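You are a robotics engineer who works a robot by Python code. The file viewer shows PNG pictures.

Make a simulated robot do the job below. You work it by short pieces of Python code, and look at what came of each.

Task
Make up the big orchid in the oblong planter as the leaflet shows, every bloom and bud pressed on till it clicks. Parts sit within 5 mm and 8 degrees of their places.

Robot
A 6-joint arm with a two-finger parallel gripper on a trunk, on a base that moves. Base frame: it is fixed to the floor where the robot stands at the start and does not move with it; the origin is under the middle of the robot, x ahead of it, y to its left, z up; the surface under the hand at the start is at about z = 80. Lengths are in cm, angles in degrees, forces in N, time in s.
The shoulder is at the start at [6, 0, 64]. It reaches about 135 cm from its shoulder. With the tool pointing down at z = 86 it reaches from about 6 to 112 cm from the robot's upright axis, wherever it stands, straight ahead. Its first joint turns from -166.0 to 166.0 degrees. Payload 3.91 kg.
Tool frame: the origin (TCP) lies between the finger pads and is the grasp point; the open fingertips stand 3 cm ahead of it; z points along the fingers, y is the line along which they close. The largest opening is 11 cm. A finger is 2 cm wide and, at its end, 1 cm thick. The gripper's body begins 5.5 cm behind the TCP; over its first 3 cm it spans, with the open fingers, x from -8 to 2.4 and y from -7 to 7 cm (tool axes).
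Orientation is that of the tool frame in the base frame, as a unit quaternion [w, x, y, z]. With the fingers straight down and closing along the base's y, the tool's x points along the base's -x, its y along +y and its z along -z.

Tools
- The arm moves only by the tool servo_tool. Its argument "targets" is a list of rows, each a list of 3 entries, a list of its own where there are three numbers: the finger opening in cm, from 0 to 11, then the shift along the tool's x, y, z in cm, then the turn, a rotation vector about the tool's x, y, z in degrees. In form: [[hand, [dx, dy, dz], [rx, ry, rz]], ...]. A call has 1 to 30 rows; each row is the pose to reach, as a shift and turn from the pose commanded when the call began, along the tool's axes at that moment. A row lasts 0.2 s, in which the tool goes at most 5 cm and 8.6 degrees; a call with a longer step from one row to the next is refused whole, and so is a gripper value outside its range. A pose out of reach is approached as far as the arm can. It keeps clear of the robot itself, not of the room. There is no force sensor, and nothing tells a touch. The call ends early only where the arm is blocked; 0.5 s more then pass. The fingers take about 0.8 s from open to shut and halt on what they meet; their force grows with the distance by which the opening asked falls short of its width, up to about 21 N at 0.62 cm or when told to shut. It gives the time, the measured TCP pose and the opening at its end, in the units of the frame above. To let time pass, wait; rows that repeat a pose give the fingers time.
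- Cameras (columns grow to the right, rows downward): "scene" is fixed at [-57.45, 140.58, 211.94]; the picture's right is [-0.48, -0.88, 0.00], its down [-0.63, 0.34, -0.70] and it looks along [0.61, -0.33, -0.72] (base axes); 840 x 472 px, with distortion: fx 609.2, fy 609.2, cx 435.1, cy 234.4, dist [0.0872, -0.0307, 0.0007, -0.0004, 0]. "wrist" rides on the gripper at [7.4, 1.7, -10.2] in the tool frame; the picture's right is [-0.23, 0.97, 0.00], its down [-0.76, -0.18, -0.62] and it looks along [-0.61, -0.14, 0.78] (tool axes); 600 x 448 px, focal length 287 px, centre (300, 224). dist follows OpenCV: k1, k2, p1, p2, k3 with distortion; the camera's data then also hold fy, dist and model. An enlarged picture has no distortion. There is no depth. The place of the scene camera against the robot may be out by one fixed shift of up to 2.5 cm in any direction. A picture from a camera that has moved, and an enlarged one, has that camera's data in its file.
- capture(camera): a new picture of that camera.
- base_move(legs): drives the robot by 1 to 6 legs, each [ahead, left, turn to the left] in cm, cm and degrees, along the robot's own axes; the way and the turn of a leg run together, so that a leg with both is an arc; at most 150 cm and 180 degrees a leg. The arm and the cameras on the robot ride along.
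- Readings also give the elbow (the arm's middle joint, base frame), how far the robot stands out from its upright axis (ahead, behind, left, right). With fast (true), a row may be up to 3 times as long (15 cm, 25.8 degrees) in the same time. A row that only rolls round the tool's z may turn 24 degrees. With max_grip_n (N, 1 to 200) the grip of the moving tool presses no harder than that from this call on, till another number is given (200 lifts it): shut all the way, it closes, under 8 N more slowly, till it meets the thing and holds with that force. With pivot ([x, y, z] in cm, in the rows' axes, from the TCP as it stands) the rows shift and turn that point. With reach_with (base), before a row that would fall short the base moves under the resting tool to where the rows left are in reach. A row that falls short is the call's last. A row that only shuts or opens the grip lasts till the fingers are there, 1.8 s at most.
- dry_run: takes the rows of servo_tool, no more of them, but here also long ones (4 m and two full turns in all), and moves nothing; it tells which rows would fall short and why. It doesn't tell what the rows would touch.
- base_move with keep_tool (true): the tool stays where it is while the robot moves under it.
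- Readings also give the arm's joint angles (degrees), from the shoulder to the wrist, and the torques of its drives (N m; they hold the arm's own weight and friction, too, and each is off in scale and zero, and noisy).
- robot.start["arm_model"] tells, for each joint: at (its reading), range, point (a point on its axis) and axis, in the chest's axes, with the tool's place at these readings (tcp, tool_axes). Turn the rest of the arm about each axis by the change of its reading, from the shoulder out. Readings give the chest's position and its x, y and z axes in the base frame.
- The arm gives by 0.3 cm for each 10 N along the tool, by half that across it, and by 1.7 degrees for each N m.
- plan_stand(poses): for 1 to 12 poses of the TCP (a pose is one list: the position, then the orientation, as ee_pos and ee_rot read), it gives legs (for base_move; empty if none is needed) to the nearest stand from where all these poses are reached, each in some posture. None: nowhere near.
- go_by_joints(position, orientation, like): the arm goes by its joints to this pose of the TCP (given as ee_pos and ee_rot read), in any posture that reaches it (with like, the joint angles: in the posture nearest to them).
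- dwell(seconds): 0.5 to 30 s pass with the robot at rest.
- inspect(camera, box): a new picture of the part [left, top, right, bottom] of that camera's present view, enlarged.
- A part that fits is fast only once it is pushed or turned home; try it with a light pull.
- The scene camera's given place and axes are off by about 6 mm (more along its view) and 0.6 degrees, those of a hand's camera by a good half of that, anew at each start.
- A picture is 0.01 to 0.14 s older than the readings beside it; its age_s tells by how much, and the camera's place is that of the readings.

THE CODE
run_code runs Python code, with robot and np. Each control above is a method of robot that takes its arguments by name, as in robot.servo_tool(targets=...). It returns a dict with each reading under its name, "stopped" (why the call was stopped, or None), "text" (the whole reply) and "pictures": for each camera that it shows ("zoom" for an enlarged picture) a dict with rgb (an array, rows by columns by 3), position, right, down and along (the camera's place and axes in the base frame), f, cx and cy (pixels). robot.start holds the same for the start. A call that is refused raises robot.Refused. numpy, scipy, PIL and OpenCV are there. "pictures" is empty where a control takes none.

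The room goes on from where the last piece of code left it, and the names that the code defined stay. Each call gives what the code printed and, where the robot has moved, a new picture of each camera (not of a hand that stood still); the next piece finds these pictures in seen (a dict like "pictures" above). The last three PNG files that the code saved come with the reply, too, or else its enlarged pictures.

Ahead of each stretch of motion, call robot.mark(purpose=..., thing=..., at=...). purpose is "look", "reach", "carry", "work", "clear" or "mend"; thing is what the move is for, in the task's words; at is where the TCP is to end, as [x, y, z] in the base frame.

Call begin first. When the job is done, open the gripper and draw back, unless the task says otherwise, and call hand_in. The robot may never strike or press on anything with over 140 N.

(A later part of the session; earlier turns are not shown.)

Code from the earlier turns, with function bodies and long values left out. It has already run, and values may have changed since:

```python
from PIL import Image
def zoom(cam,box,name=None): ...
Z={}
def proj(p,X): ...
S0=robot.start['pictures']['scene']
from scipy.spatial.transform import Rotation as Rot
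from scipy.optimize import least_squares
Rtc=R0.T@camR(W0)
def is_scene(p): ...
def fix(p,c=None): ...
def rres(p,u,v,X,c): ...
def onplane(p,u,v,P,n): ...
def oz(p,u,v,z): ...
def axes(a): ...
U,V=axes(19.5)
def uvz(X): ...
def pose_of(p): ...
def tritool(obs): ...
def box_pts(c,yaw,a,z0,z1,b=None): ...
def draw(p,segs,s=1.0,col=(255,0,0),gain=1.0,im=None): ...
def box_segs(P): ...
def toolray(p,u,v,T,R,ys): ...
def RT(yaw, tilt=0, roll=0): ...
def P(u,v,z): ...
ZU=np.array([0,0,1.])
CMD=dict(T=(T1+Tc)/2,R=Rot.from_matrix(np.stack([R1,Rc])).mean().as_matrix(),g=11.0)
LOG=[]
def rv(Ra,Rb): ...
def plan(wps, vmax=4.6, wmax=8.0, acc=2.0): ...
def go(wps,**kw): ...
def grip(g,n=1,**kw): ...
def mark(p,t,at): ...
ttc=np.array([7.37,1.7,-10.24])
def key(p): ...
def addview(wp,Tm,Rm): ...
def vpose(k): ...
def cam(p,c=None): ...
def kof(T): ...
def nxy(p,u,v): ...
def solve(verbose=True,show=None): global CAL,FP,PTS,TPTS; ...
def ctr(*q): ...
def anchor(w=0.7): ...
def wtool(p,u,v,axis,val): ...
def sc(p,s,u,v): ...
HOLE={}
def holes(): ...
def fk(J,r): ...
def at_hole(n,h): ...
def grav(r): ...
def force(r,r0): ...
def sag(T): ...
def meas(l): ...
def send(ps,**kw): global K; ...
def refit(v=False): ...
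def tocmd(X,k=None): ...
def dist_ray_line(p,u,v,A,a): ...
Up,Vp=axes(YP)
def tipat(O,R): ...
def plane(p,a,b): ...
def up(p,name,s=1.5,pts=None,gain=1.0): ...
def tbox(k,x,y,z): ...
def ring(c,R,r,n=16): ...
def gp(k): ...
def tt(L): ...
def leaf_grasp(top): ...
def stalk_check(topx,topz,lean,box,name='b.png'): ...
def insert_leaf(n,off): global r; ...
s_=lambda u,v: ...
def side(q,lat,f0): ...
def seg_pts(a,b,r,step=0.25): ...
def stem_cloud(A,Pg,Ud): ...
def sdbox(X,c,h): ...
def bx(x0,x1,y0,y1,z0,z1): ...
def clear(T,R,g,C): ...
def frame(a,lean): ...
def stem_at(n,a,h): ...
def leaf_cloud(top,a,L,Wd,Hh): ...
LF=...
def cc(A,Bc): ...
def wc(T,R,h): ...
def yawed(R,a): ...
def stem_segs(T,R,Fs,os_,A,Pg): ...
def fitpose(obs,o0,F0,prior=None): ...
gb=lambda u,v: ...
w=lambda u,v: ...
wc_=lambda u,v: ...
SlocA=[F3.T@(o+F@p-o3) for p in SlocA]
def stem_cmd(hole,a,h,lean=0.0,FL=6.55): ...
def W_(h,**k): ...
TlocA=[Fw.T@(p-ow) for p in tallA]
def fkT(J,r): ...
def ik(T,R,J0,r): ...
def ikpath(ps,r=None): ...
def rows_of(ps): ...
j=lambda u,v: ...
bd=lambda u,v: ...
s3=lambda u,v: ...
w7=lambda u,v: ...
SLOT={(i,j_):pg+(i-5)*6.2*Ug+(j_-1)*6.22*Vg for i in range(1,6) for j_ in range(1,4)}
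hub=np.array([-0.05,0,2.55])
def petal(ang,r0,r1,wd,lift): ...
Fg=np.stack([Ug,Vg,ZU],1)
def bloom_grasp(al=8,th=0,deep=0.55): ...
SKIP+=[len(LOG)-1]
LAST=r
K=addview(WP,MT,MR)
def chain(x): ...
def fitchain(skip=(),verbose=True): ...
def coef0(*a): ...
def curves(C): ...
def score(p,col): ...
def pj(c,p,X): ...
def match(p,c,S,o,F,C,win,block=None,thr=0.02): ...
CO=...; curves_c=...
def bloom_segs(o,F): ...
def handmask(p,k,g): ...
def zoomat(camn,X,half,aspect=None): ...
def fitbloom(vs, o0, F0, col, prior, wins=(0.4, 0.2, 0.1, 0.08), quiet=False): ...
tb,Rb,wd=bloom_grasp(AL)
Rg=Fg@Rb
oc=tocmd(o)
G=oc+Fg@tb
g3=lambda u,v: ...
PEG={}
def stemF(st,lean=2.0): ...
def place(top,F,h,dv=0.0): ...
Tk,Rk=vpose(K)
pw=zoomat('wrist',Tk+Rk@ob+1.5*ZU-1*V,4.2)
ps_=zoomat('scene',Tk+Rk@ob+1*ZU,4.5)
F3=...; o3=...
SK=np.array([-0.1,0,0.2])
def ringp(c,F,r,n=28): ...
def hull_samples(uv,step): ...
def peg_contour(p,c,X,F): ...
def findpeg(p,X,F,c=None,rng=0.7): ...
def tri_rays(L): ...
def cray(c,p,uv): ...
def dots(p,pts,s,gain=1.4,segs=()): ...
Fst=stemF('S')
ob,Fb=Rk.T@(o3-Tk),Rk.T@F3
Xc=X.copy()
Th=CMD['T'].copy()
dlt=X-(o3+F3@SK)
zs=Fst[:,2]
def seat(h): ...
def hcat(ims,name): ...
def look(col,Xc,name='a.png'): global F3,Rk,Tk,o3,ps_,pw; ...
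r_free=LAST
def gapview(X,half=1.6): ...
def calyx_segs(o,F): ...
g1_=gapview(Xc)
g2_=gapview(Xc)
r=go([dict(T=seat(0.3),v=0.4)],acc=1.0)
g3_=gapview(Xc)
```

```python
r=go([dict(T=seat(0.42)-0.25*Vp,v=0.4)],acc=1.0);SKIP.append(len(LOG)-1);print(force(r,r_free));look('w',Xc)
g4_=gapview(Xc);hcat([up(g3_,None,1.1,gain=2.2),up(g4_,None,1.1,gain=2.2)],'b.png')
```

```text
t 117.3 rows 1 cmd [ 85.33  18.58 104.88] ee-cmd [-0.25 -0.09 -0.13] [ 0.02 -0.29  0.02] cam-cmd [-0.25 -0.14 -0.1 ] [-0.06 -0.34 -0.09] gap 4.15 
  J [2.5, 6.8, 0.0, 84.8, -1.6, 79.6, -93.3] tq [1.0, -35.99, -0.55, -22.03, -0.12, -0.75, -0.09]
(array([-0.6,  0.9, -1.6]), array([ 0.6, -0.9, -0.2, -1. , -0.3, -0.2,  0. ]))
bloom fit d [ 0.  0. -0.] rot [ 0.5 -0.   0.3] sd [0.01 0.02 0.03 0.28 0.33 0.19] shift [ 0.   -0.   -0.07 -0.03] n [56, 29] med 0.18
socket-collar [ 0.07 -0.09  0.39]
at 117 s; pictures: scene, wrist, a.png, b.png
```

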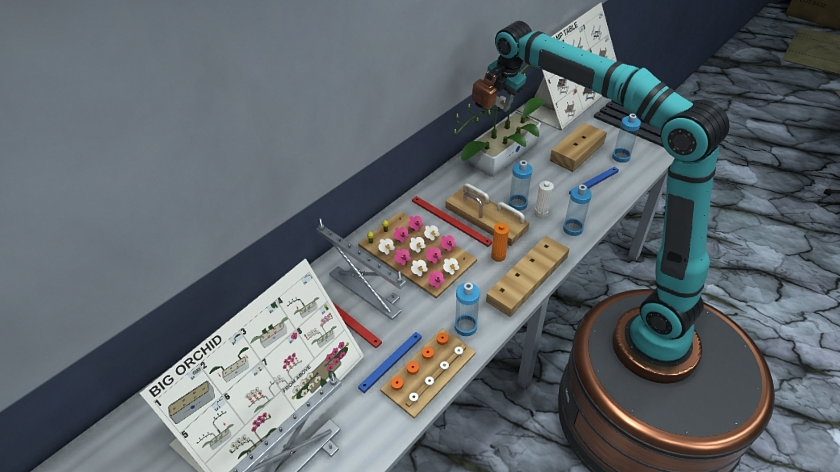

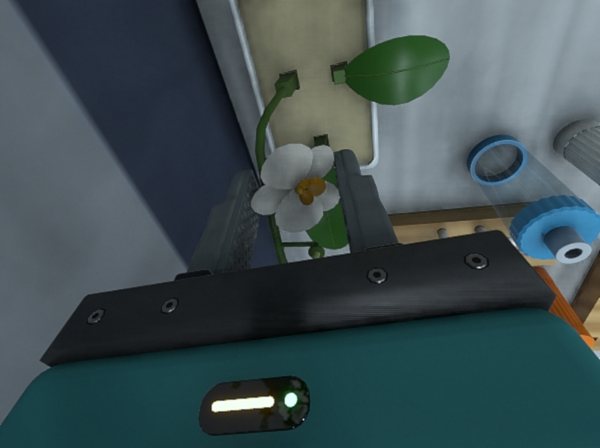

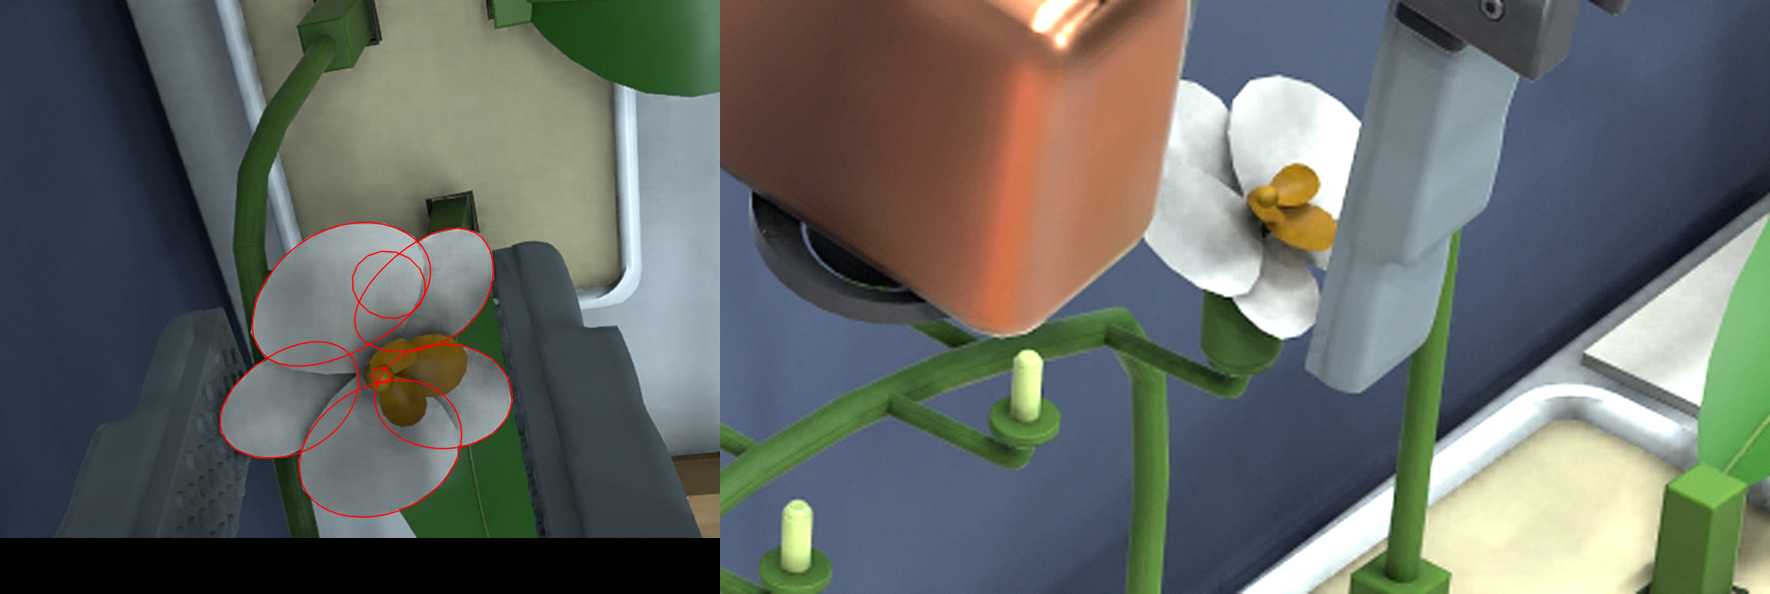

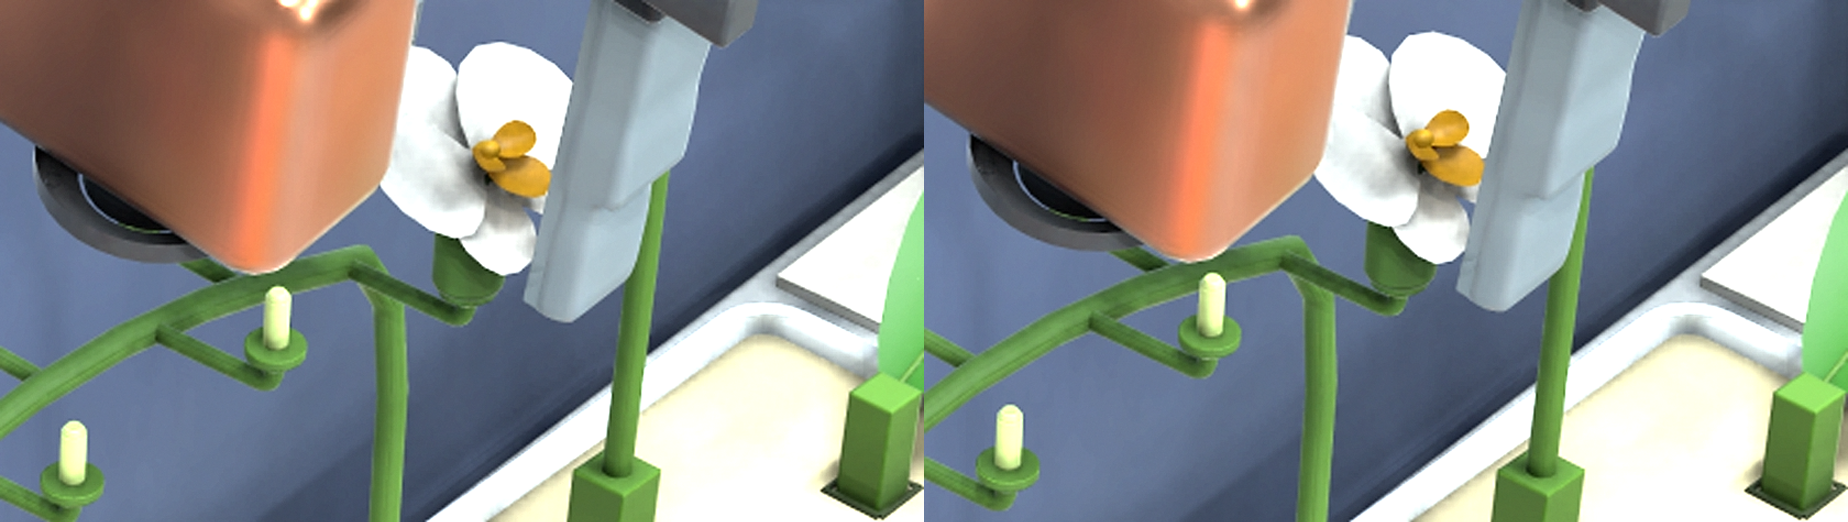

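```python
def bloom_cloud(o,F):
    pts=[curves_c.reshape(-1,3)]+[hub+(curves_c.reshape(-1,3)[::2]-hub)*s for s in(.4,.7)]
    X=np.vstack(pts);c=np.c_[o+X@F.T,np.full(len(X),0.04)]
    return np.vstack([c,seg_pts(o+F@(SK+[0,0,.6]),o+F@(SK+[0,0,2.0]),0.65)])
def bud_cloud(o,F): return np.vstack([seg_pts(o+F@[0,0,.6],o+F@[0,0,2],0.65),seg_pts(o+F@[0,0,2.6],o+F@[0,0,3.2],0.95)])
def cyl(c,r,z0,z1): return np.array([np.append(np.array([c[0],c[1],z])+(r-.2)*np.array([np.cos(a),np.sin(a),0]),.2) for z in np.arange(z1-.2,z0,-.8) for a in np.linspace(0,6.28,int(12*r)+4)]+[[c[0],c[1],z1-.2,.2]])
FIX=np.vstack([cyl(P(58,51.8,0),2.15,86,91.55),cyl(P(58,51.8,0),.8,91,92.3),cyl(P(67.1,30.3,0),3.1,90,94.6),cyl(P(67.1,30.3,0),1.3,94,96.6),cyl(P(49.3,76.9,0),3.1,90,96.6),
 seg_pts(P(70,45.6,89.6),P(77,45.7,89.6),.55),seg_pts(P(62,86.4,95.3),P(91,87.6,95.3),1.3),seg_pts(P(62.85,86.4,96),P(62.85,86.4,99.8),.9),seg_pts(P(90,87.6,96),P(90,87.6,100.3),.9),seg_pts(P(66,86.5,81),P(87,87.4,95),1.0),seg_pts(P(87,87.4,81),P(66,86.5,95),1.0),LF[::3]])
TRAY={k:c for k,c in {(1,1):'w',(1,2):'w',(1,3):'p',(2,1):'p',(2,2):'p',(2,3):'w',(3,1):'w',(3,2):'w',(3,3):'p',(4,1):'p',(4,2):'p',(4,3):'w',(5,2):'b',(5,3):'b'}.items()}
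COL={n:PEG[n]-1.12*stemF(n[0])[:,2]+0.08*ZU-0.08*U-0.03*V for n in PEG}
def stems_cloud():
    o=[]
    for st,A,hole,a in(('S',SlocA,'BL',Vp),('T',TlocA,'BR',-Vp)):
        F=frame(a,2.0);o0=HOLE[hole]+2.55*ZU+0.16*a
        x,y=stem_cloud([o0+F@p for p in A],{n:COL[n]+1.1*F[:,2] for n in COL if n[0]==st},Up);o+=[x,y]
    return np.vstack(o)
PLACED={}
def env(skip=()):
    o=[FIX,stems_cloud()]+[(bud_cloud(SLOT[k]+Fg@SK,Fg) if c=='b' else bloom_cloud(SLOT[k],Fg)) for k,c in TRAY.items() if k not in skip]
    o+=[(bud_cloud if n.endswith('tip') else bloom_cloud)(*v) for n,v in PLACED.items() if n not in skip]
    return np.vstack(o)
def clear(T,R,g,C):
    X=(C[:,:3]-T)@R;r=C[:,3];Xa=X.copy();Xa[:,1]=np.abs(Xa[:,1]);h=g/2;d={}
    d['finger']=np.minimum.reduce([sdbox(Xa,*bx(-1,1,h,h+1.1,0.2,3)),sdbox(Xa,*bx(-1,1,h,h+1.52,-4,0.35)),sdbox(Xa,*bx(-1.2,1.2,h,h+1.8,-6.8,-4))])
    d['body']=np.minimum(sdbox(X,*bx(-2.5,2.5,-5.9,5.9,-11,-5.5)),sdbox(X,*bx(-5,-2,-2,2,-11,-5.3)))
    rr=np.hypot(X[:,0]+9.8,X[:,1]+0.7)-2.1;zz=np.abs(X[:,2]+4)-1.2
    d['gopro']=np.minimum(sdbox(X,*bx(-12.2,-8.1,-3.5,3.5,-11,-4.1)),np.hypot(np.maximum(rr,0),np.maximum(zz,0))+np.minimum(np.maximum(rr,zz),0))
    d['cam']=sdbox((X-ttc)@Rtc,np.array([0,0,-1.4]),np.array([1.6,1.6,1.6]))
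    return {k:round(float((v-r).min()),2) for k,v in d.items()}
OFFP=-0.26*U-0.14*V-0.03*ZU;OFFT=-0.1*U+0.04*V
def actual(T): f=np.clip((T@V-35)/20,0,1);return T+OFFP*(1-f)+OFFT*f
def check(ps,E,heldc=None,gap=None):
    dense=[];prev=(CMD['T'],CMD['R'],CMD['g'])
    for q in ps: dense+=[((prev[0]+q[0])/2,q[1],q[2]),q];prev=q
    m={}
    for i,(T,R,g) in enumerate(dense):
        T=actual(T);c=clear(T,R,gap or g,E)
        if heldc is not None: c['held']=cc(wc(T,R,heldc),E)
        c['wall']=round(98.5-max((T+R@np.array([x,y,z]))@U for x,y,z in[(-12.2,-3.5,-5),(-12.2,3.5,-5),(2.5,-6,-6),(-2.5,-6,-6),(0,-(gap or g)/2-1.8,-5)]),1)
        for k,v in c.items():
            if k not in m or v<m[k][0]: m[k]=(v,i//2)
    print('clearance',m,'rows',len(ps));return min(v[0] for v in m.values())
def pick_pose(k,al,th):
    tb,Rb,wd=bloom_grasp(al,th);return SLOT[k]+Fg@tb-OFFT,Fg@Rb,wd,tb
del TRAY[1,1]
PLACED['Sb1']=(Xc-Fst@SK,Fst);COL['Sb1']=Xc
for k in TRAY:
    if TRAY[k]!='b':
        for al in(5,8):
            th=5 if k[1]==3 else 0;G_,R_,w_,_=pick_pose(k,al,th);E=env([k]+[q for q in TRAY if TRAY[k]=='p' and (TRAY[q]=='w' or q<k)])
            print(k,TRAY[k],al,clear(G_+OFFT,R_,w_+0.55,E))
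```

```text
(1, 2) w 5 {'finger': 0.57, 'body': 6.0, 'gopro': 3.65, 'cam': 5.06}
(1, 2) w 8 {'finger': 0.54, 'body': 6.22, 'gopro': 3.83, 'cam': 4.86}
(1, 3) p 5 {'finger': 3.46, 'body': 5.11, 'gopro': 1.53, 'cam': 8.37}
(1, 3) p 8 {'finger': 3.44, 'body': 4.52, 'gopro': 1.53, 'cam': 8.21}
(2, 1) p 5 {'finger': 3.31, 'body': 5.9, 'gopro': 3.65, 'cam': 6.46}
(2, 1) p 8 {'finger': 3.33, 'body': 5.58, 'gopro': 3.83, 'cam': 5.91}
(2, 2) p 5 {'finger': 3.49, 'body': 7.29, 'gopro': 5.73, 'cam': 8.12}
(2, 2) p 8 {'finger': 3.44, 'body': 7.75, 'gopro': 6.06, 'cam': 7.59}
(2, 3) w 5 {'finger': 0.16, 'body': 5.56, 'gopro': 1.59, 'cam': 8.82}
(2, 3) w 8 {'finger': 0.03, 'body': 5.46, 'gopro': 1.59, 'cam': 8.7}
(3, 1) w 5 {'finger': 0.16, 'body': 5.56, 'gopro': 3.48, 'cam': 6.93}
(3, 1) w 8 {'finger': 0.03, 'body': 5.46, 'gopro': 3.7, 'cam': 6.95}
(3, 2) w 5 {'finger': 0.16, 'body': 5.56, 'gopro': 3.65, 'cam': 9.33}
(3, 2) w 8 {'finger': 0.03, 'body': 5.46, 'gopro': 3.83, 'cam': 9.22}
(3, 3) p 5 {'finger': 3.46, 'body': 6.92, 'gopro': 1.61, 'cam': 11.99}
(3, 3) p 8 {'finger': 3.44, 'body': 7.39, 'gopro': 1.61, 'cam': 12.31}
(4, 1) p 5 {'finger': 3.31, 'body': 6.0, 'gopro': 3.65, 'cam': 7.45}
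(4, 1) p 8 {'finger': 3.33, 'body': 6.22, 'gopro': 3.83, 'cam': 7.28}
(4, 2) p 5 {'finger': 1.72, 'body': 6.29, 'gopro': 5.41, 'cam': 12.24}
(4, 2) p 8 {'finger': 1.63, 'body': 6.72, 'gopro': 5.71, 'cam': 12.09}
(4, 3) w 5 {'finger': 0.16, 'body': 5.56, 'gopro': 1.78, 'cam': 8.82}
(4, 3) w 8 {'finger': 0.03, 'body': 5.46, 'gopro': 1.78, 'cam': 8.7}
at 117 s; pictures: none, as the robot has not moved
```

```python
NAME={'w':'white bloom','p':'pink bloom','b':'bud'}
def release(thing,gopen):
    T=seat(-0.12);mark('clear',thing,T+4*ZU)
    send([(T,CMD['R'],0),(T,CMD['R'],gopen)],quiet=True);SKIP.append(len(LOG)-1)
def to_pick(k,al,th,deep=0.55,marg=0.7,up_=4.2):
    global G,Rg,wd,tb,CUR,r,oc
    tb,Rb,wd=bloom_grasp(al,th,deep);G=SLOT[k]+Fg@tb-OFFT;Rg=Fg@Rb;CUR=k
    T=CMD['T'].copy();zt=CMD['R'][:,2];A=T-up_*zt;Hh=G-2.9*Rg[:,2]
    zc=max(A[2],107.5);v1=min(T@V+9,Hh@V-12)
    B_=P(77.5,max(v1,T@V+4),max(zc+0.5,A[2]+0.5));Cc=Hh-Rg[:,2]*12-1.5*V
    wps=[dict(T=A,v=2.6,b=1.5),dict(T=B_,b=4),dict(T=Cc,R=Rg,g=wd+marg,b=7),dict(T=Hh)]
    ps=plan(wps);m=check(ps[1:],env()) if False else check(ps,env([LASTPEG]))
    assert m>0.25,'tight'
    mark('reach',NAME[TRAY[k]],G);r=send(ps)
    p=zoomat('wrist',SLOT[k]+3*ZU,3.8);o,F=fitbloom([(p,handmask(p,K,r['finger_gap']),1e-3)],SLOT[k],Fg,TRAY[k],[.3,.3,.08,.4,.4,1.5])
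    oc=tocmd(o);print('bloom cmd frame - expected',uvz(oc-(SLOT[k]-OFFT)))
    return draw(p,bloom_segs(o,F),1.2,gain=1.3),F
def stemview():
    p=zoom('scene',[440,30,570,135]);return up(p,None,1.3,gain=1.4)
release('white bloom',4.95);LASTPEG='Sb1'
im,Fo=to_pick((1,2),8,0)
hcat([im,up(zoom('scene',[445,85,525,135]),None,1.3,gain=1.4)],'a.png')
```

```text
clearance {'finger': (0.8, 16), 'body': (7.42, 0), 'gopro': (4.59, 0), 'cam': (6.82, 16), 'wall': (np.float64(8.4), 0)} rows 17
t 122.5 rows 17 cmd [63.39 66.15 88.41] ee-cmd [-0.14  0.08  0.07] [ 0.21 -0.23  0.2 ] cam-cmd [-0.05 -0.02 -0.03] [ 0.15 -0.09  0.23] gap 4.98 
  J [-44.3, 4.8, 0.0, 104.4, -6.1, 64.6, -44.2] tq [0.52, -32.99, -0.56, -20.5, 0.11, -0.47, -0.12]
bloom fit d [-0.06  0.03  0.03] rot [0. 0. 0.] sd [0.01 0.01 0.02 0.23 0.23 0.16] shift [0. 0.] n [90] med 0.22
bloom cmd frame - expected [-0.06  0.04  0.  ]
at 123 s; pictures: scene, wrist, a.png
```

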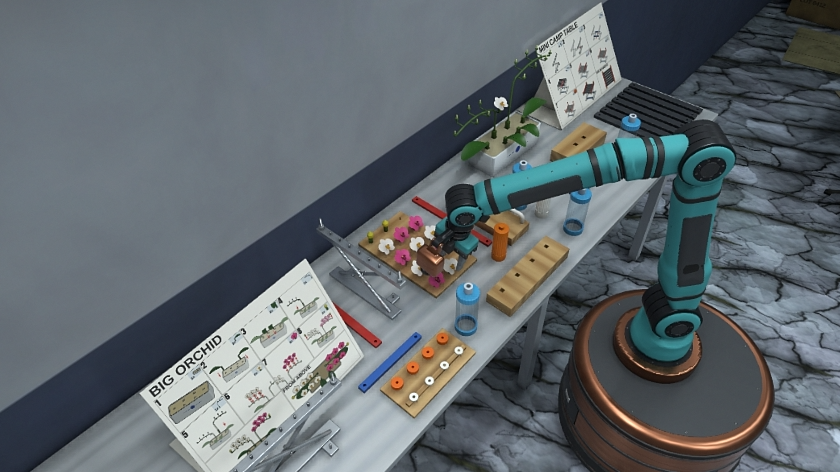

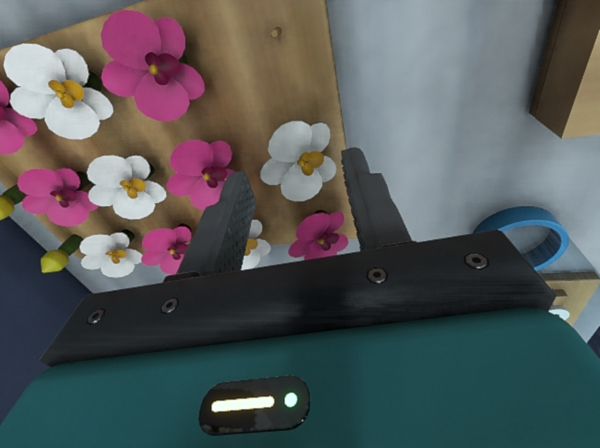

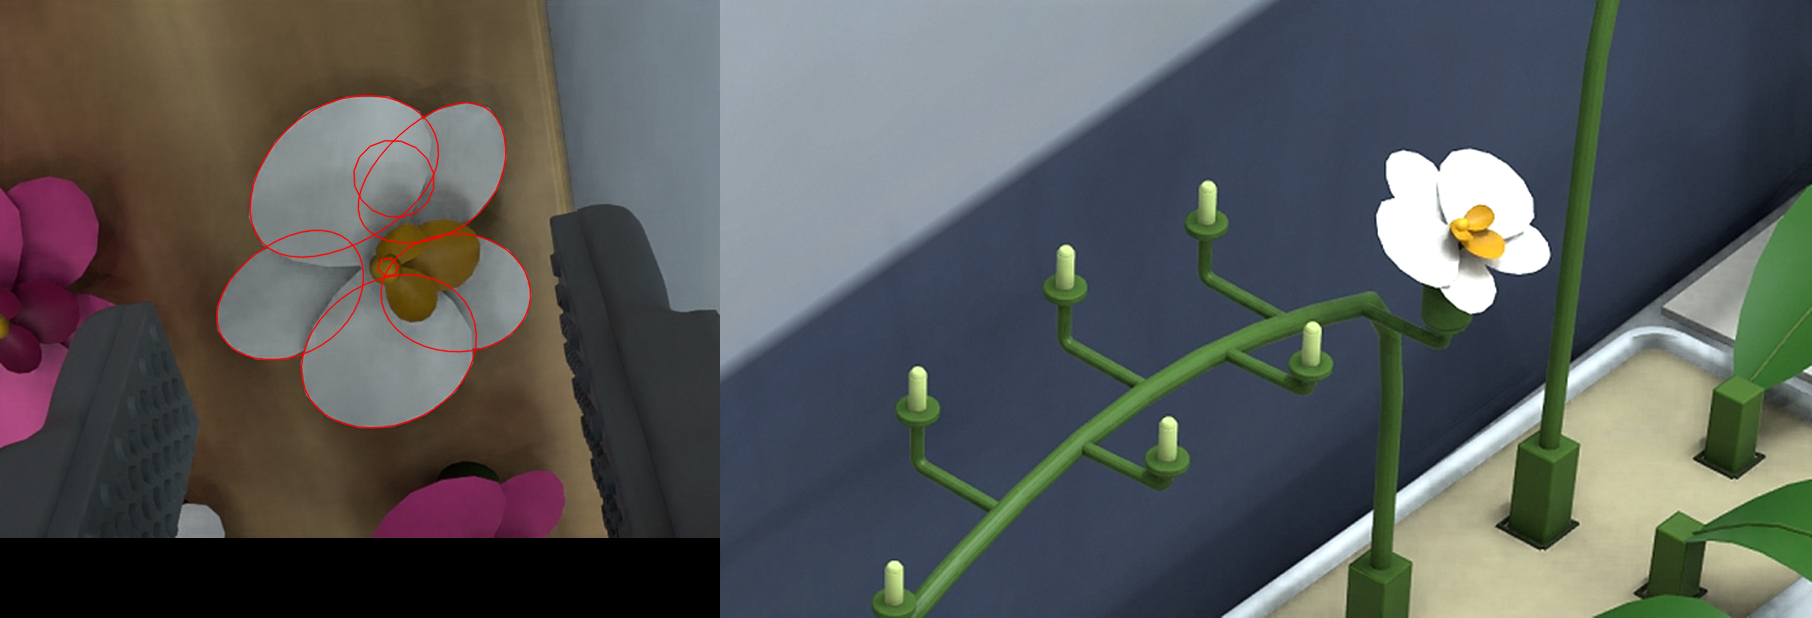

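```python
PIV={'S':HOLE['BL']-2*ZU,'T':HOLE['BR']-2*ZU};LOC={};STF={'S':stemF('S'),'T':stemF('T')};STO=dict(PIV)
ims=[]
for st,p in(('S',Z['st30']),('T',Z['tt30'])):
    pts=[]
    for n in PEG:
        if n[0]!=st: continue
        uv,c_=findpeg(p,PEG[n]-1.12*STF[st][:,2],STF[st],rng=.4);pts+=list(c_[::2])
        X=onplane(p,*uv,PIV[st]+{'b':-2.78,'f':2.78,'t':0}[n[1]]*Up,Up);LOC[n]=STF[st].T@(X-PIV[st]);print(n,uvz(X),LOC[n].round(2))
    ims.append(dots(p,pts,1.1))
hcat(ims,'b.png')
def update_stem(st,skip=()):
    box=[445,80,525,135] if st=='S' else [495,32,565,85]
    p=zoom('scene',box);c=cam(p);ob_=[];pts=[]
    for n in LOC:
        if n[0]!=st or n in PLACED or n in skip: continue
        uv,c_=findpeg(p,STO[st]+STF[st]@LOC[n],STF[st],rng=.8);ob_.append((n,uv));pts+=list(c_[::2])
    F0=stemF(st);SS_=score(p,'w' if st=='S' else 'p')
    def pose(x): return PIV[st]+x[3:],F0@Rot.from_rotvec(np.radians(x[:3])).as_matrix()
    x=np.r_[rv(F0,STF[st]),STO[st]-PIV[st]]
    for win in(.5,.25,.12):
        o,F=pose(x);M={n:match(p,c,SS_,o+F@LOC[n]-F@SK,F,CO,win,thr=0.03) for n in PLACED if n[0]==st and not n.endswith('tip')}
        def f(x):
            o,F=pose(x);r=[x/[.4,1.5,3,.05,.05,.08]]
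            for n,uv in ob_:
                q,d=pj(c,p,o+F@LOC[n]);r.append((q-uv)*d/p['f']/.03)
            for n,m in M.items():
                uv,_=pj(c,p,o+F@LOC[n]-F@SK+curves_c@F.T);r.append(np.array([(uv[i,k]-q)@nn/ppc/.25 for i,k,q,nn,ppc in m]))
            return np.concatenate(r)
        s=least_squares(f,x,loss='cauchy',f_scale=2);x=s.x
    STO[st],STF[st]=pose(x);res=np.linalg.norm(f(x)[6:6+2*len(ob_)].reshape(-1,2),axis=1)*.03
    print('stem',st,'pitch/roll/yaw',x[:3].round(1),'shift',uvz(x[3:]),{n:round(float(e),2) for (n,_),e in zip(ob_,res)})
    segs=[]
    for n in LOC:
        if n[0]==st:
            COL[n]=STO[st]+STF[st]@LOC[n]
            if n in PLACED:
                PLACED[n]=(COL[n]-(0 if n.endswith('tip') else 1)*STF[st]@SK,STF[st])
                if not n.endswith('tip'): segs+=bloom_segs(*PLACED[n])[:200]
    return dots(p,pts,1.2,segs=segs)
def do_grip():
    global G,r,ob,Fb,Tk,Rk
    G=oc+Fg@tb;r0=LAST;mark('reach',NAME[TRAY[CUR]],G)
    r=send(plan([dict(T=G,v=1.3)])+[(G,Rg,0)]);print('force',force(r,r0)[0],'expected gap',round(wd-.13,2))
    p=zoomat('wrist',SLOT[CUR]+3*ZU,3.6)
    o2,F2=fitbloom([(p,handmask(p,K,r['finger_gap']),1e-3)],SLOT[CUR],Fg,TRAY[CUR],[.3,.3,.2,5,5,5])
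    Tk,Rk=vpose(K);ob,Fb=Rk.T@(o2-Tk),Rk.T@F2
    return draw(p,bloom_segs(o2,F2),1.2,gain=1.3)
ims=update_stem('S')
hcat([do_grip(),ims],'a.png')
```

```text
Sb1 [ 85.38  18.4  100.01] [-2.78  1.6  14.62]
Sb2 [ 85.41  24.03 101.53] [-2.78  7.16 16.34]
Sb3 [ 85.44  29.6  101.63] [-2.78 12.73 16.63]
Sf1 [ 90.95  21.27 101.77] [ 2.78  4.43 16.49]
Sf2 [ 90.98  26.87 102.65] [ 2.78  9.99 17.56]
Sf3 [ 91.01  32.41 101.93] [ 2.78 15.56 17.03]
Stip [88.25 36.42 99.7 ] [ 0.   19.63 14.94]
Tb1 [ 85.32   6.92 106.58] [-2.78 -1.64 21.2 ]
Tb2 [ 85.29   1.31 108.09] [-2.78 -7.2  22.9 ]
Tb3 [ 85.26  -4.26 108.16] [ -2.78 -12.76  23.16]
Tf1 [ 90.87   4.12 108.29] [ 2.78 -4.35 23.01]
Tf2 [ 90.84  -1.46 109.18] [ 2.78 -9.9  24.09]
Tf3 [ 90.81  -7.01 108.44] [  2.78 -15.47  23.55]
Ttip [ 88.01 -11.05 106.21] [  0.   -19.6   21.45]
stem S pitch/roll/yaw [ 0.  0. -0.] shift [ 0.   -0.    0.01] {'Sb2': 0.01, 'Sb3': 0.0, 'Sf1': 0.01, 'Sf2': 0.0, 'Sf3': 0.0, 'Stip': 0.0}
t 124.4 rows 4 cmd [63.73 66.2  85.54] ee-cmd [-0.06 -0.17  0.01] [-0.02  0.06  0.11] cam-cmd [-0.08 -0.07 -0.01] [-0.03  0.07  0.06] gap 4.15 
  J [-44.1, 6.0, 0.0, 106.2, -6.3, 61.9, -44.1] tq [0.52, -34.02, -1.48, -20.84, 0.02, -0.56, -0.13]
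force [-0.9 -0.8 -0.4] expected gap 4.15
bloom fit d [-0.04 -0.02  0.08] rot [-0.1 -0.2  0.2] sd [0.01 0.02 0.03 0.36 0.31 0.22] shift [0. 0.] n [64] med 0.07
at 124 s; pictures: scene, wrist, b.png, a.png
```

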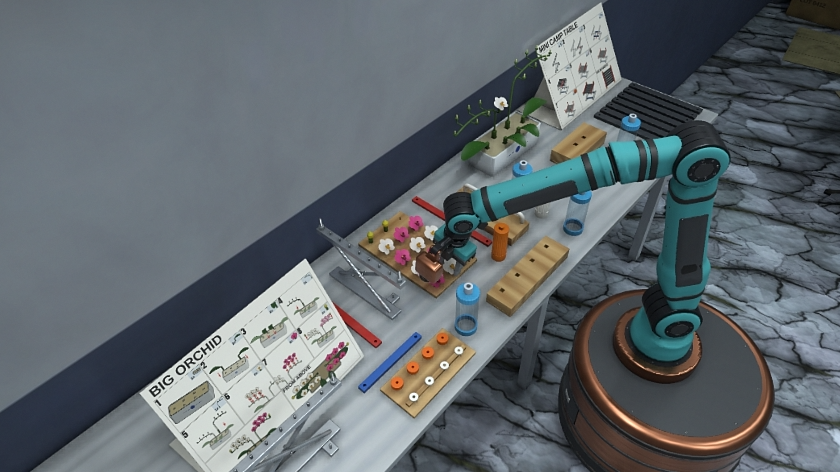

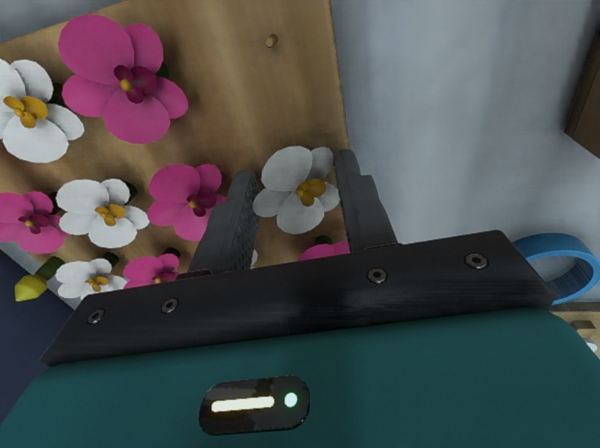

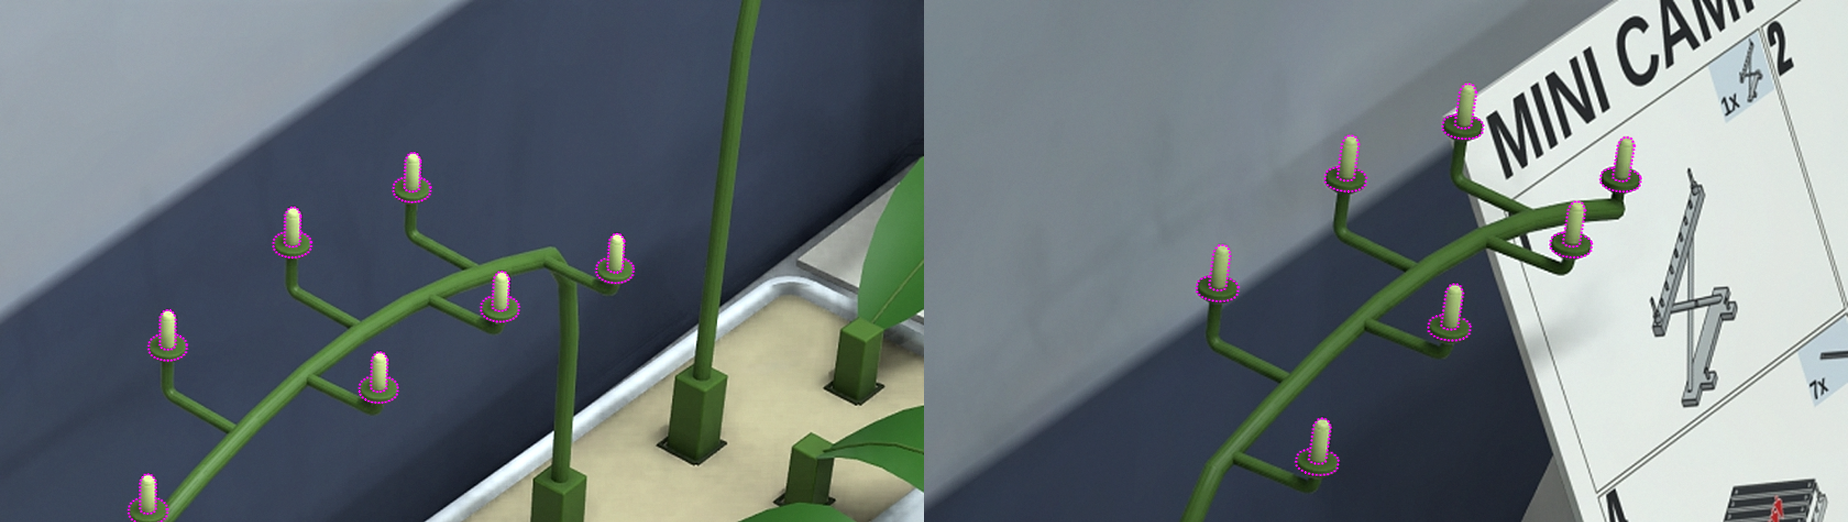

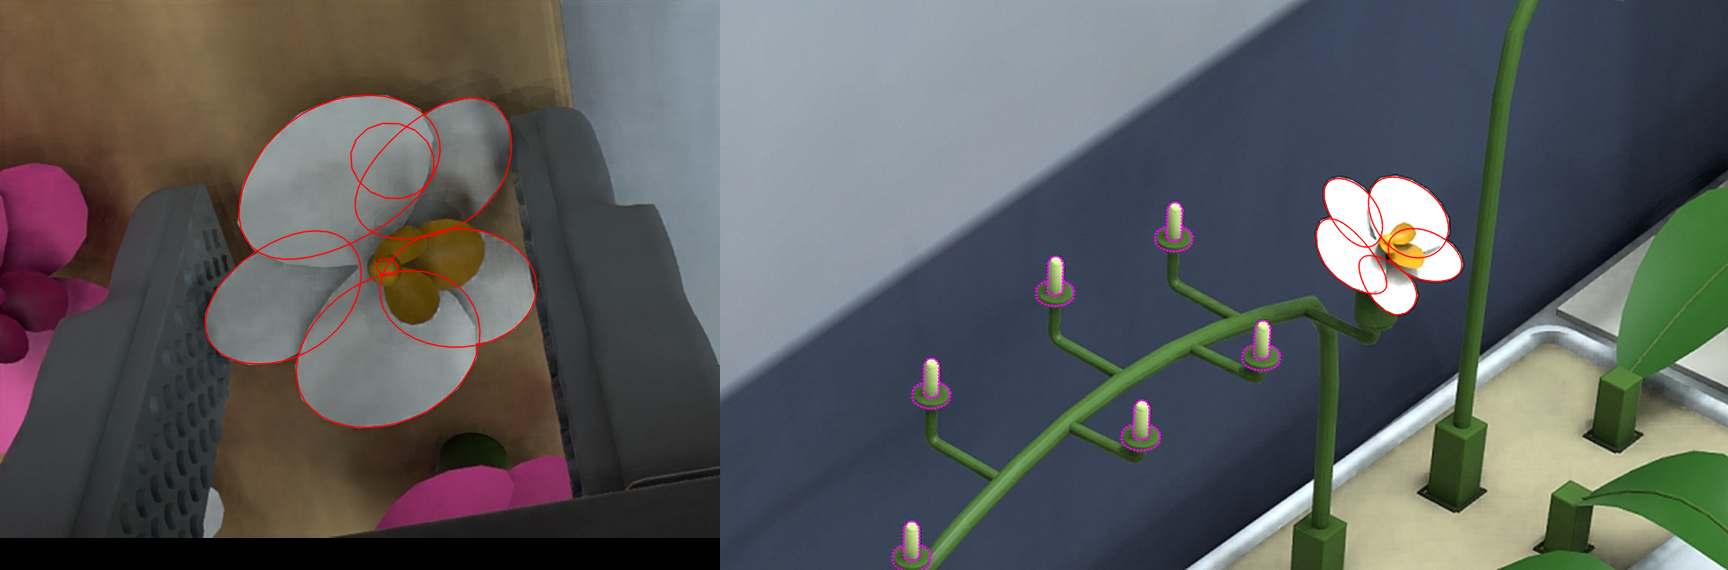

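```python
def sock_pose(n,h,dv=0.0):
    F=STF[n[0]];R=F@Fb.T;return COL[n]+h*F[:,2]+dv*Vp-F@SKH-R@ob-OFFP,R
SKH=SK
def carry(n,dv=1.5,h=2.0):
    global r,TGT,heldc,HCOL
    TGT=n;HCOL=TRAY.pop(CUR);heldc=(bud_cloud if HCOL=='b' else bloom_cloud)(ob,Fb)
    H,RH=sock_pose(n,h,dv);G=CMD['T'].copy();E=env()
    fr=n[1]=='b';A2=P(G@U+1,G@V-3,103.5)
    if fr: mid=[dict(T=P(77.5,H@V+5,max(H[2]+2.2,106.5)),R=RH,b=6),dict(T=H+0.8*ZU-1.2*U+.6*V,b=1.2)]
    else: mid=[dict(T=P(min(84,H@U-3),H@V+8,H[2]+4.2),R=RH,b=6),dict(T=H+2.4*ZU-0.3*U+.8*V,b=1.5)]
    if n[0]=='T': mid=[dict(T=P(max(G@U,74),36,H[2]+(1 if fr else 2)),b=8)]+mid
    ps=plan([dict(T=G+2.0*ZU,v=1.5,b=.8),dict(T=A2,b=7)]+mid+[dict(T=H)])
    check(ps[:2],E,None,LAST['finger_gap']) if False else None
    c0=dict(CMD);CMD.update(T=ps[0][0]);m=check(ps[1:],E,heldc,LAST['finger_gap']);CMD.update(c0)
    assert m>0.2,'tight'
    t=robot.dry_run(targets=rows_of(ps[:30]))['text'];assert 'every row' in t,t
    mark('carry',NAME[HCOL],H);r=send(ps)
def measure(use_scene=True):
    global ob,Fb,Xc,Th,dlt,zs,r_free,pw,ps_,o3,F3,Tk,Rk,SHF
    n=TGT;Tk,Rk=vpose(K);g=LAST['finger_gap'];F=STF[n[0]]
    pw=zoomat('wrist',Tk+Rk@ob+1.5*ZU-1*V,4.2);ps_=zoomat('scene',COL[n]+2.2*ZU,4.2)
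    o3,F3=fitbloom([(pw,handmask(pw,K,g),1e-3),(ps_,handmask(ps_,K,g),0.12)],Tk+Rk@ob,Rk@Fb,HCOL,[.3,.3,.3,5,5,5])
    ob,Fb=Rk.T@(o3-Tk),Rk.T@F3
    cs=cam(ps_);sh=cs[1][:,:2]@LASTX[8:10];csh=(cs[0]-sh,cs[1])
    p2=zoomat('wrist',COL[n]+0.5*ZU,1.5);uw,cw=findpeg(p2,COL[n],F,rng=.6);us,cs_=findpeg(ps_,COL[n],F,rng=.3)
    rw=cray(cam(p2),p2,uw);Xz=rw[0]+rw[1]*(COL[n][2]-sh[2]-rw[0][2])/rw[1][2]
    X,res=tri_rays([(*rw,4),(*cray(csh,ps_,us),1)])
    print('peg model',uvz(COL[n]),'stereo',uvz(X),res,'wrist+height',uvz(Xz),'scene peg off',(us-proj(fix(ps_),COL[n])).round(1))
    Xc=X if use_scene and res[1]<0.1 and abs(X[2]-Xz[2])<0.2 else Xz
    Th=CMD['T'].copy();dlt=Xc-(o3+F3@SK);zs=F[:,2];r_free=LAST;SHF=sh
    print('move',uvz(dlt),'misalign',rv(F,F3).round(1))
    hcat([draw(pw,bloom_segs(o3,F3),1.0,gain=1.3),dots(p2,cw,.8),dots(ps_,cs_,1.0,gain=1.6)],'a.png')
_fb=fitbloom
def fitbloom(vs,o0,F0,col,prior,wins=(0.4,0.2,0.1,0.08),quiet=False):
    global LASTX
    SS=[score(p,col) for p,_,_ in vs];CS=[cam(p) for p,_,_ in vs];x=np.zeros(6+2*len(vs));piv=np.array([0,0,3.])
    def pose(x):
        F=F0@Rot.from_rotvec(np.radians(x[3:6])).as_matrix();return o0+F0@(piv+x[:3])-F@piv,F
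    for win in wins:
        o,F=pose(x);M=[match(p,c,S,o+c[1][:,:2]@x[6+2*i:8+2*i],F,CO,win,b,thr=0.015) for i,((p,b,_),c,S) in enumerate(zip(vs,CS,SS))]
        def f(x):
            o,F=pose(x);r=[x[:6]/np.array(prior)]+[x[6+2*i:8+2*i]/v[2] for i,v in enumerate(vs)]
            for vi,((p,_,_),c,m) in enumerate(zip(vs,CS,M)):
                uv,_=pj(c,p,o+c[1][:,:2]@x[6+2*vi:8+2*vi]+curves_c@F.T);sg=0.04 if is_scene(p) else 0.02
                r.append(np.array([(uv[i,k]-q)@n/ppc/sg for i,k,q,n,ppc in m]))
            return np.concatenate(r)
        s=least_squares(f,x,loss='cauchy',f_scale=1.5);x=s.x
    LASTX=x
    if not quiet: print('bloom fit d',x[:3].round(2),'rot',x[3:6].round(1),'shift',x[8:].round(2),'n',[len(m) for m in M],'med',round(float(np.median(np.abs(f(x)[len(x):]))),2))
    return pose(x)
carry('Sb2');measure()
```

```text
clearance {'finger': (2.16, 0), 'body': (7.82, 0), 'gopro': (5.61, 0), 'cam': (6.05, 0), 'held': (1.4, 15), 'wall': (np.float64(8.1), 15)} rows 16
t 129.1 rows 17 cmd [ 85.49  25.78 107.98] ee-cmd [-0.25 -0.26 -0.17] [ 0.19 -0.13  0.02] cam-cmd [-0.27 -0.14 -0.19] [0.11 0.   0.13] gap 4.15 
  J [-3.6, 7.5, 0.0, 80.8, -2.5, 83.7, -85.7] tq [-0.31, -36.5, -1.15, -21.81, 0.07, -0.46, -0.03]
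bloom fit d [-0.   -0.01  0.02] rot [-0.2 -0.1  0. ] shift [ 0.02 -0.1 ] n [58, 30] med 0.12
peg model [ 85.42  24.03 101.55] stereo [ 85.3   24.22 101.56] [0.0, 0.01] wrist+height [ 85.31  24.24 101.48] scene peg off [-0.3  1.2]
move [-0.15 -1.31 -1.86] misalign [-0.1 -0.2 -0.1]
at 129 s; pictures: scene, wrist, a.png
```

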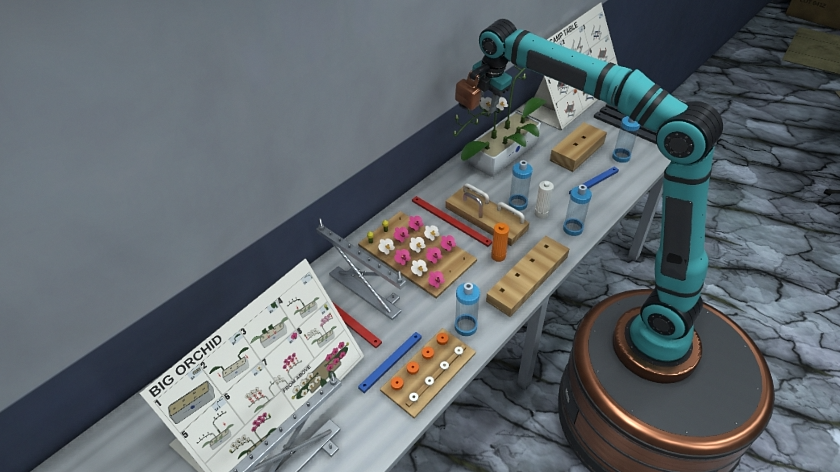

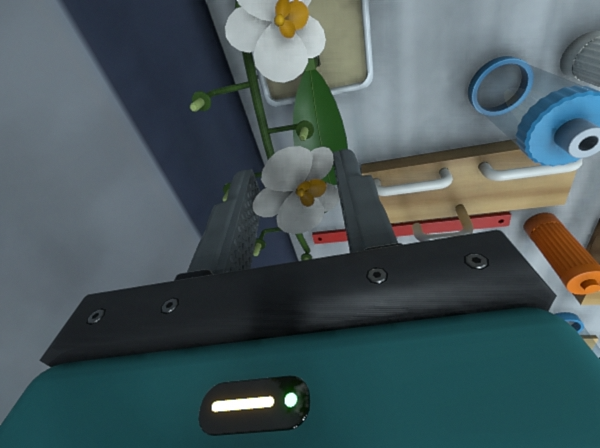

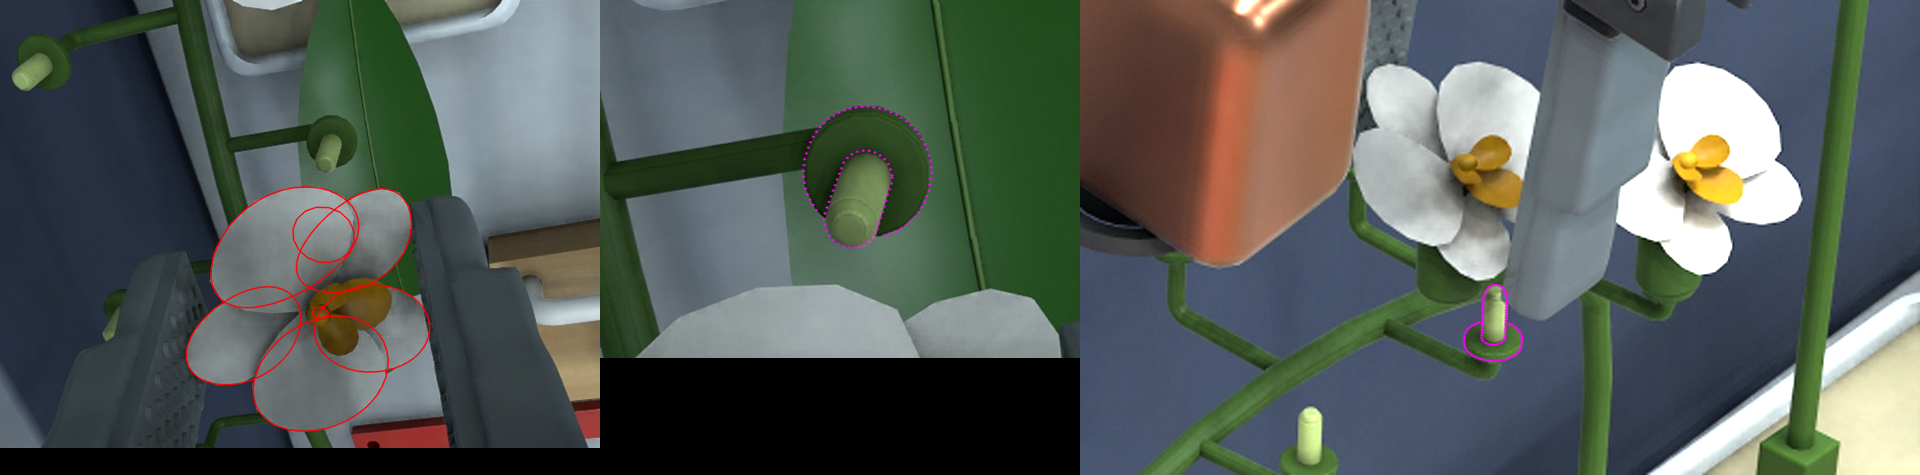

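```python
def stem_shift(p,skip=()):
    # how far the free pegs have moved in the scene picture (cm, right/down)
    o=[];c=cam(p)
    for n in LOC:
        if n[0]!=TGT[0] or n in PLACED or n==TGT or n in skip: continue
        q,d=pj(c,p,COL[n]);uv,_=findpeg(p,COL[n],STF[n[0]],rng=.6);o.append((n,((uv-q)*d/p['f']).round(2).tolist()))
    return o
def press(deep=-0.5):
    global r,gA,gB
    mark('carry',NAME[HCOL],seat(0))
    r=go([dict(T=seat(1.45),v=0.8,b=0.15),dict(T=seat(0.4),v=0.45)],acc=1.2,quiet=True);f=force(r,r_free)[0];print('engaged',f)
    if f[2]>4.5: print('BLOCKED');return False
    r1=r;mark('work',NAME[HCOL],seat(0))
    r=go([dict(T=seat(deep),v=0.3)],acc=1.0,quiet=True);SKIP.append(len(LOG)-1);f=force(r,r1)[0]
    print('pressed',f,'give',round(float((vpose(K)[0]-CMD['T'])[2]-(meas(LOG[-2])[0]-LOG[-2][0]['T'])[2]),2))
    gA=gapview(Xc);return f[2]
def pull():
    global r,gB,o3,F3
    a=Vp if TGT[0]=='S' else -Vp
    r0=r_free;r=go([dict(T=seat(0.38)-0.1*a,v=0.45)],acc=1.2,quiet=True);SKIP.append(len(LOG)-1);print('pull',force(r,r0)[0])
    gB=gapview(Xc);p=zoom('scene',[445,80,525,135] if TGT[0]=='S' else [495,32,565,85]);print('pegs moved',stem_shift(p))
    Tk,Rk=vpose(K);pw=zoomat('wrist',Tk+Rk@ob+1.5*ZU-1*V,4.2)
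    if HCOL!='b': o3,F3=fitbloom([(pw,handmask(pw,K,LAST['finger_gap']),1e-3)],Tk+Rk@ob,Rk@Fb,HCOL,[.3,.3,.3,5,5,5]);print('bloom vs stem',rv(STF[TGT[0]],F3).round(1))
    hcat([up(gA,None,1.1,gain=2.0),up(gB,None,1.1,gain=2.0)],'b.png')
if press(): pull()
```

```text
engaged [ 0.7 -0.6  1. ]
pressed [-4.3  1.1  5.7] give 0.43
pull [-1.4  0.2 -0.2]
pegs moved [('Sb3', [-0.03, -0.22]), ('Sf1', [0.64, 0.04]), ('Sf2', [-0.23, 0.09]), ('Sf3', [-0.04, -0.25]), ('Stip', [-0.07, -0.22])]
bloom fit d [-0.   -0.01  0.01] rot [-0.3 -0.  -0.3] shift [] n [59] med 0.17
bloom vs stem [-0.4 -0.2 -0.3]
at 133 s; pictures: scene, wrist, b.png
```

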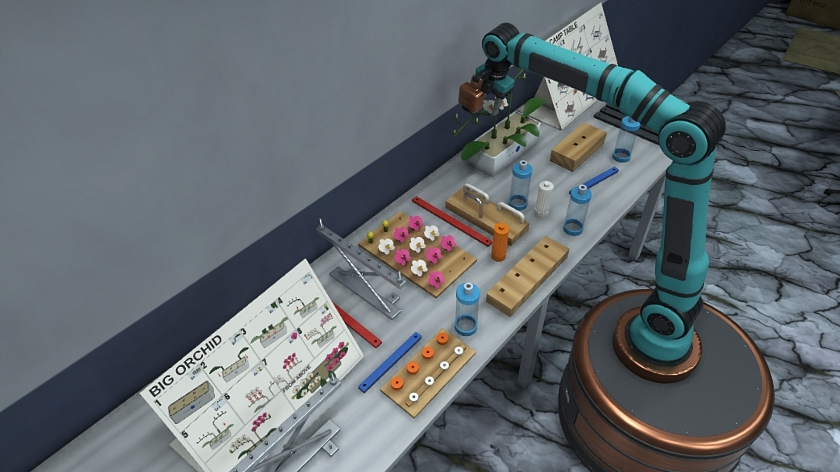

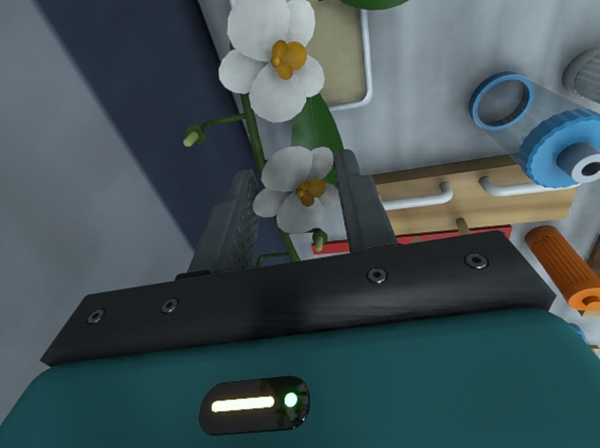

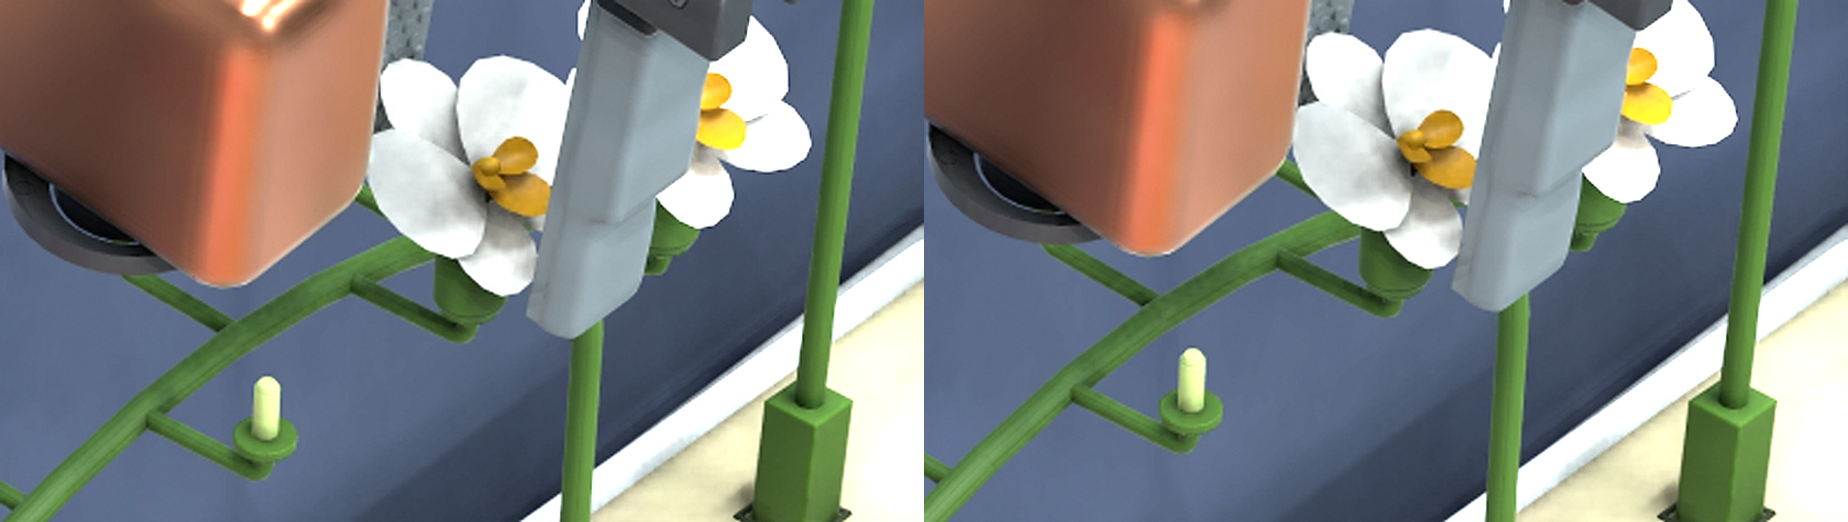

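```python
def done(gopen=None):
    global LASTPEG
    n=TGT;PLACED[n]=(COL[n]-(0 if n.endswith('tip') else 1)*STF[n[0]]@SK,STF[n[0]]);LASTPEG=n
    release(NAME[HCOL],gopen or wd+0.65)
done()
im,Fo=to_pick((3,1),4,0,deep=0.5,marg=0.55)
print('descent',[clear(oc+OFFT+Fg@tb-h*Rg[:,2],Rg,wd+.55,env([CUR]))['finger'] for h in(0,1,2)])
hcat([im,update_stem('S')],'a.png')
```

```text
clearance {'finger': (0.55, 13), 'body': (8.54, 13), 'gopro': (6.33, 13), 'cam': (9.09, 13), 'wall': (np.float64(8.3), 0)} rows 14
t 137.1 rows 14 cmd [76.23 60.18 88.34] ee-cmd [-0.16  0.03 -0.26] [ 0.07 -0.17 -0.11] cam-cmd [-0.08  0.03 -0.2 ] [-0.03 -0.11 -0.18] gap 4.74 
  J [-32.7, 11.9, 0.0, 95.7, -2.2, 68.7, -57.7] tq [1.08, -39.31, -0.62, -21.2, 0.12, -0.34, -0.09]
bloom fit d [-0.05  0.06  0.02] rot [ 0.  -0.   0.1] shift [] n [90] med 0.21
bloom cmd frame - expected [-0.03  0.07  0.25]
descent [0.2, 0.6, 0.6]
stem S pitch/roll/yaw [ 0.  -0.6  0. ] shift [-0.01 -0.01  0.  ] {'Sb3': 0.01, 'Sf1': 0.01, 'Sf2': 0.0, 'Sf3': 0.01, 'Stip': 0.0}
at 137 s; pictures: scene, wrist, a.png
```

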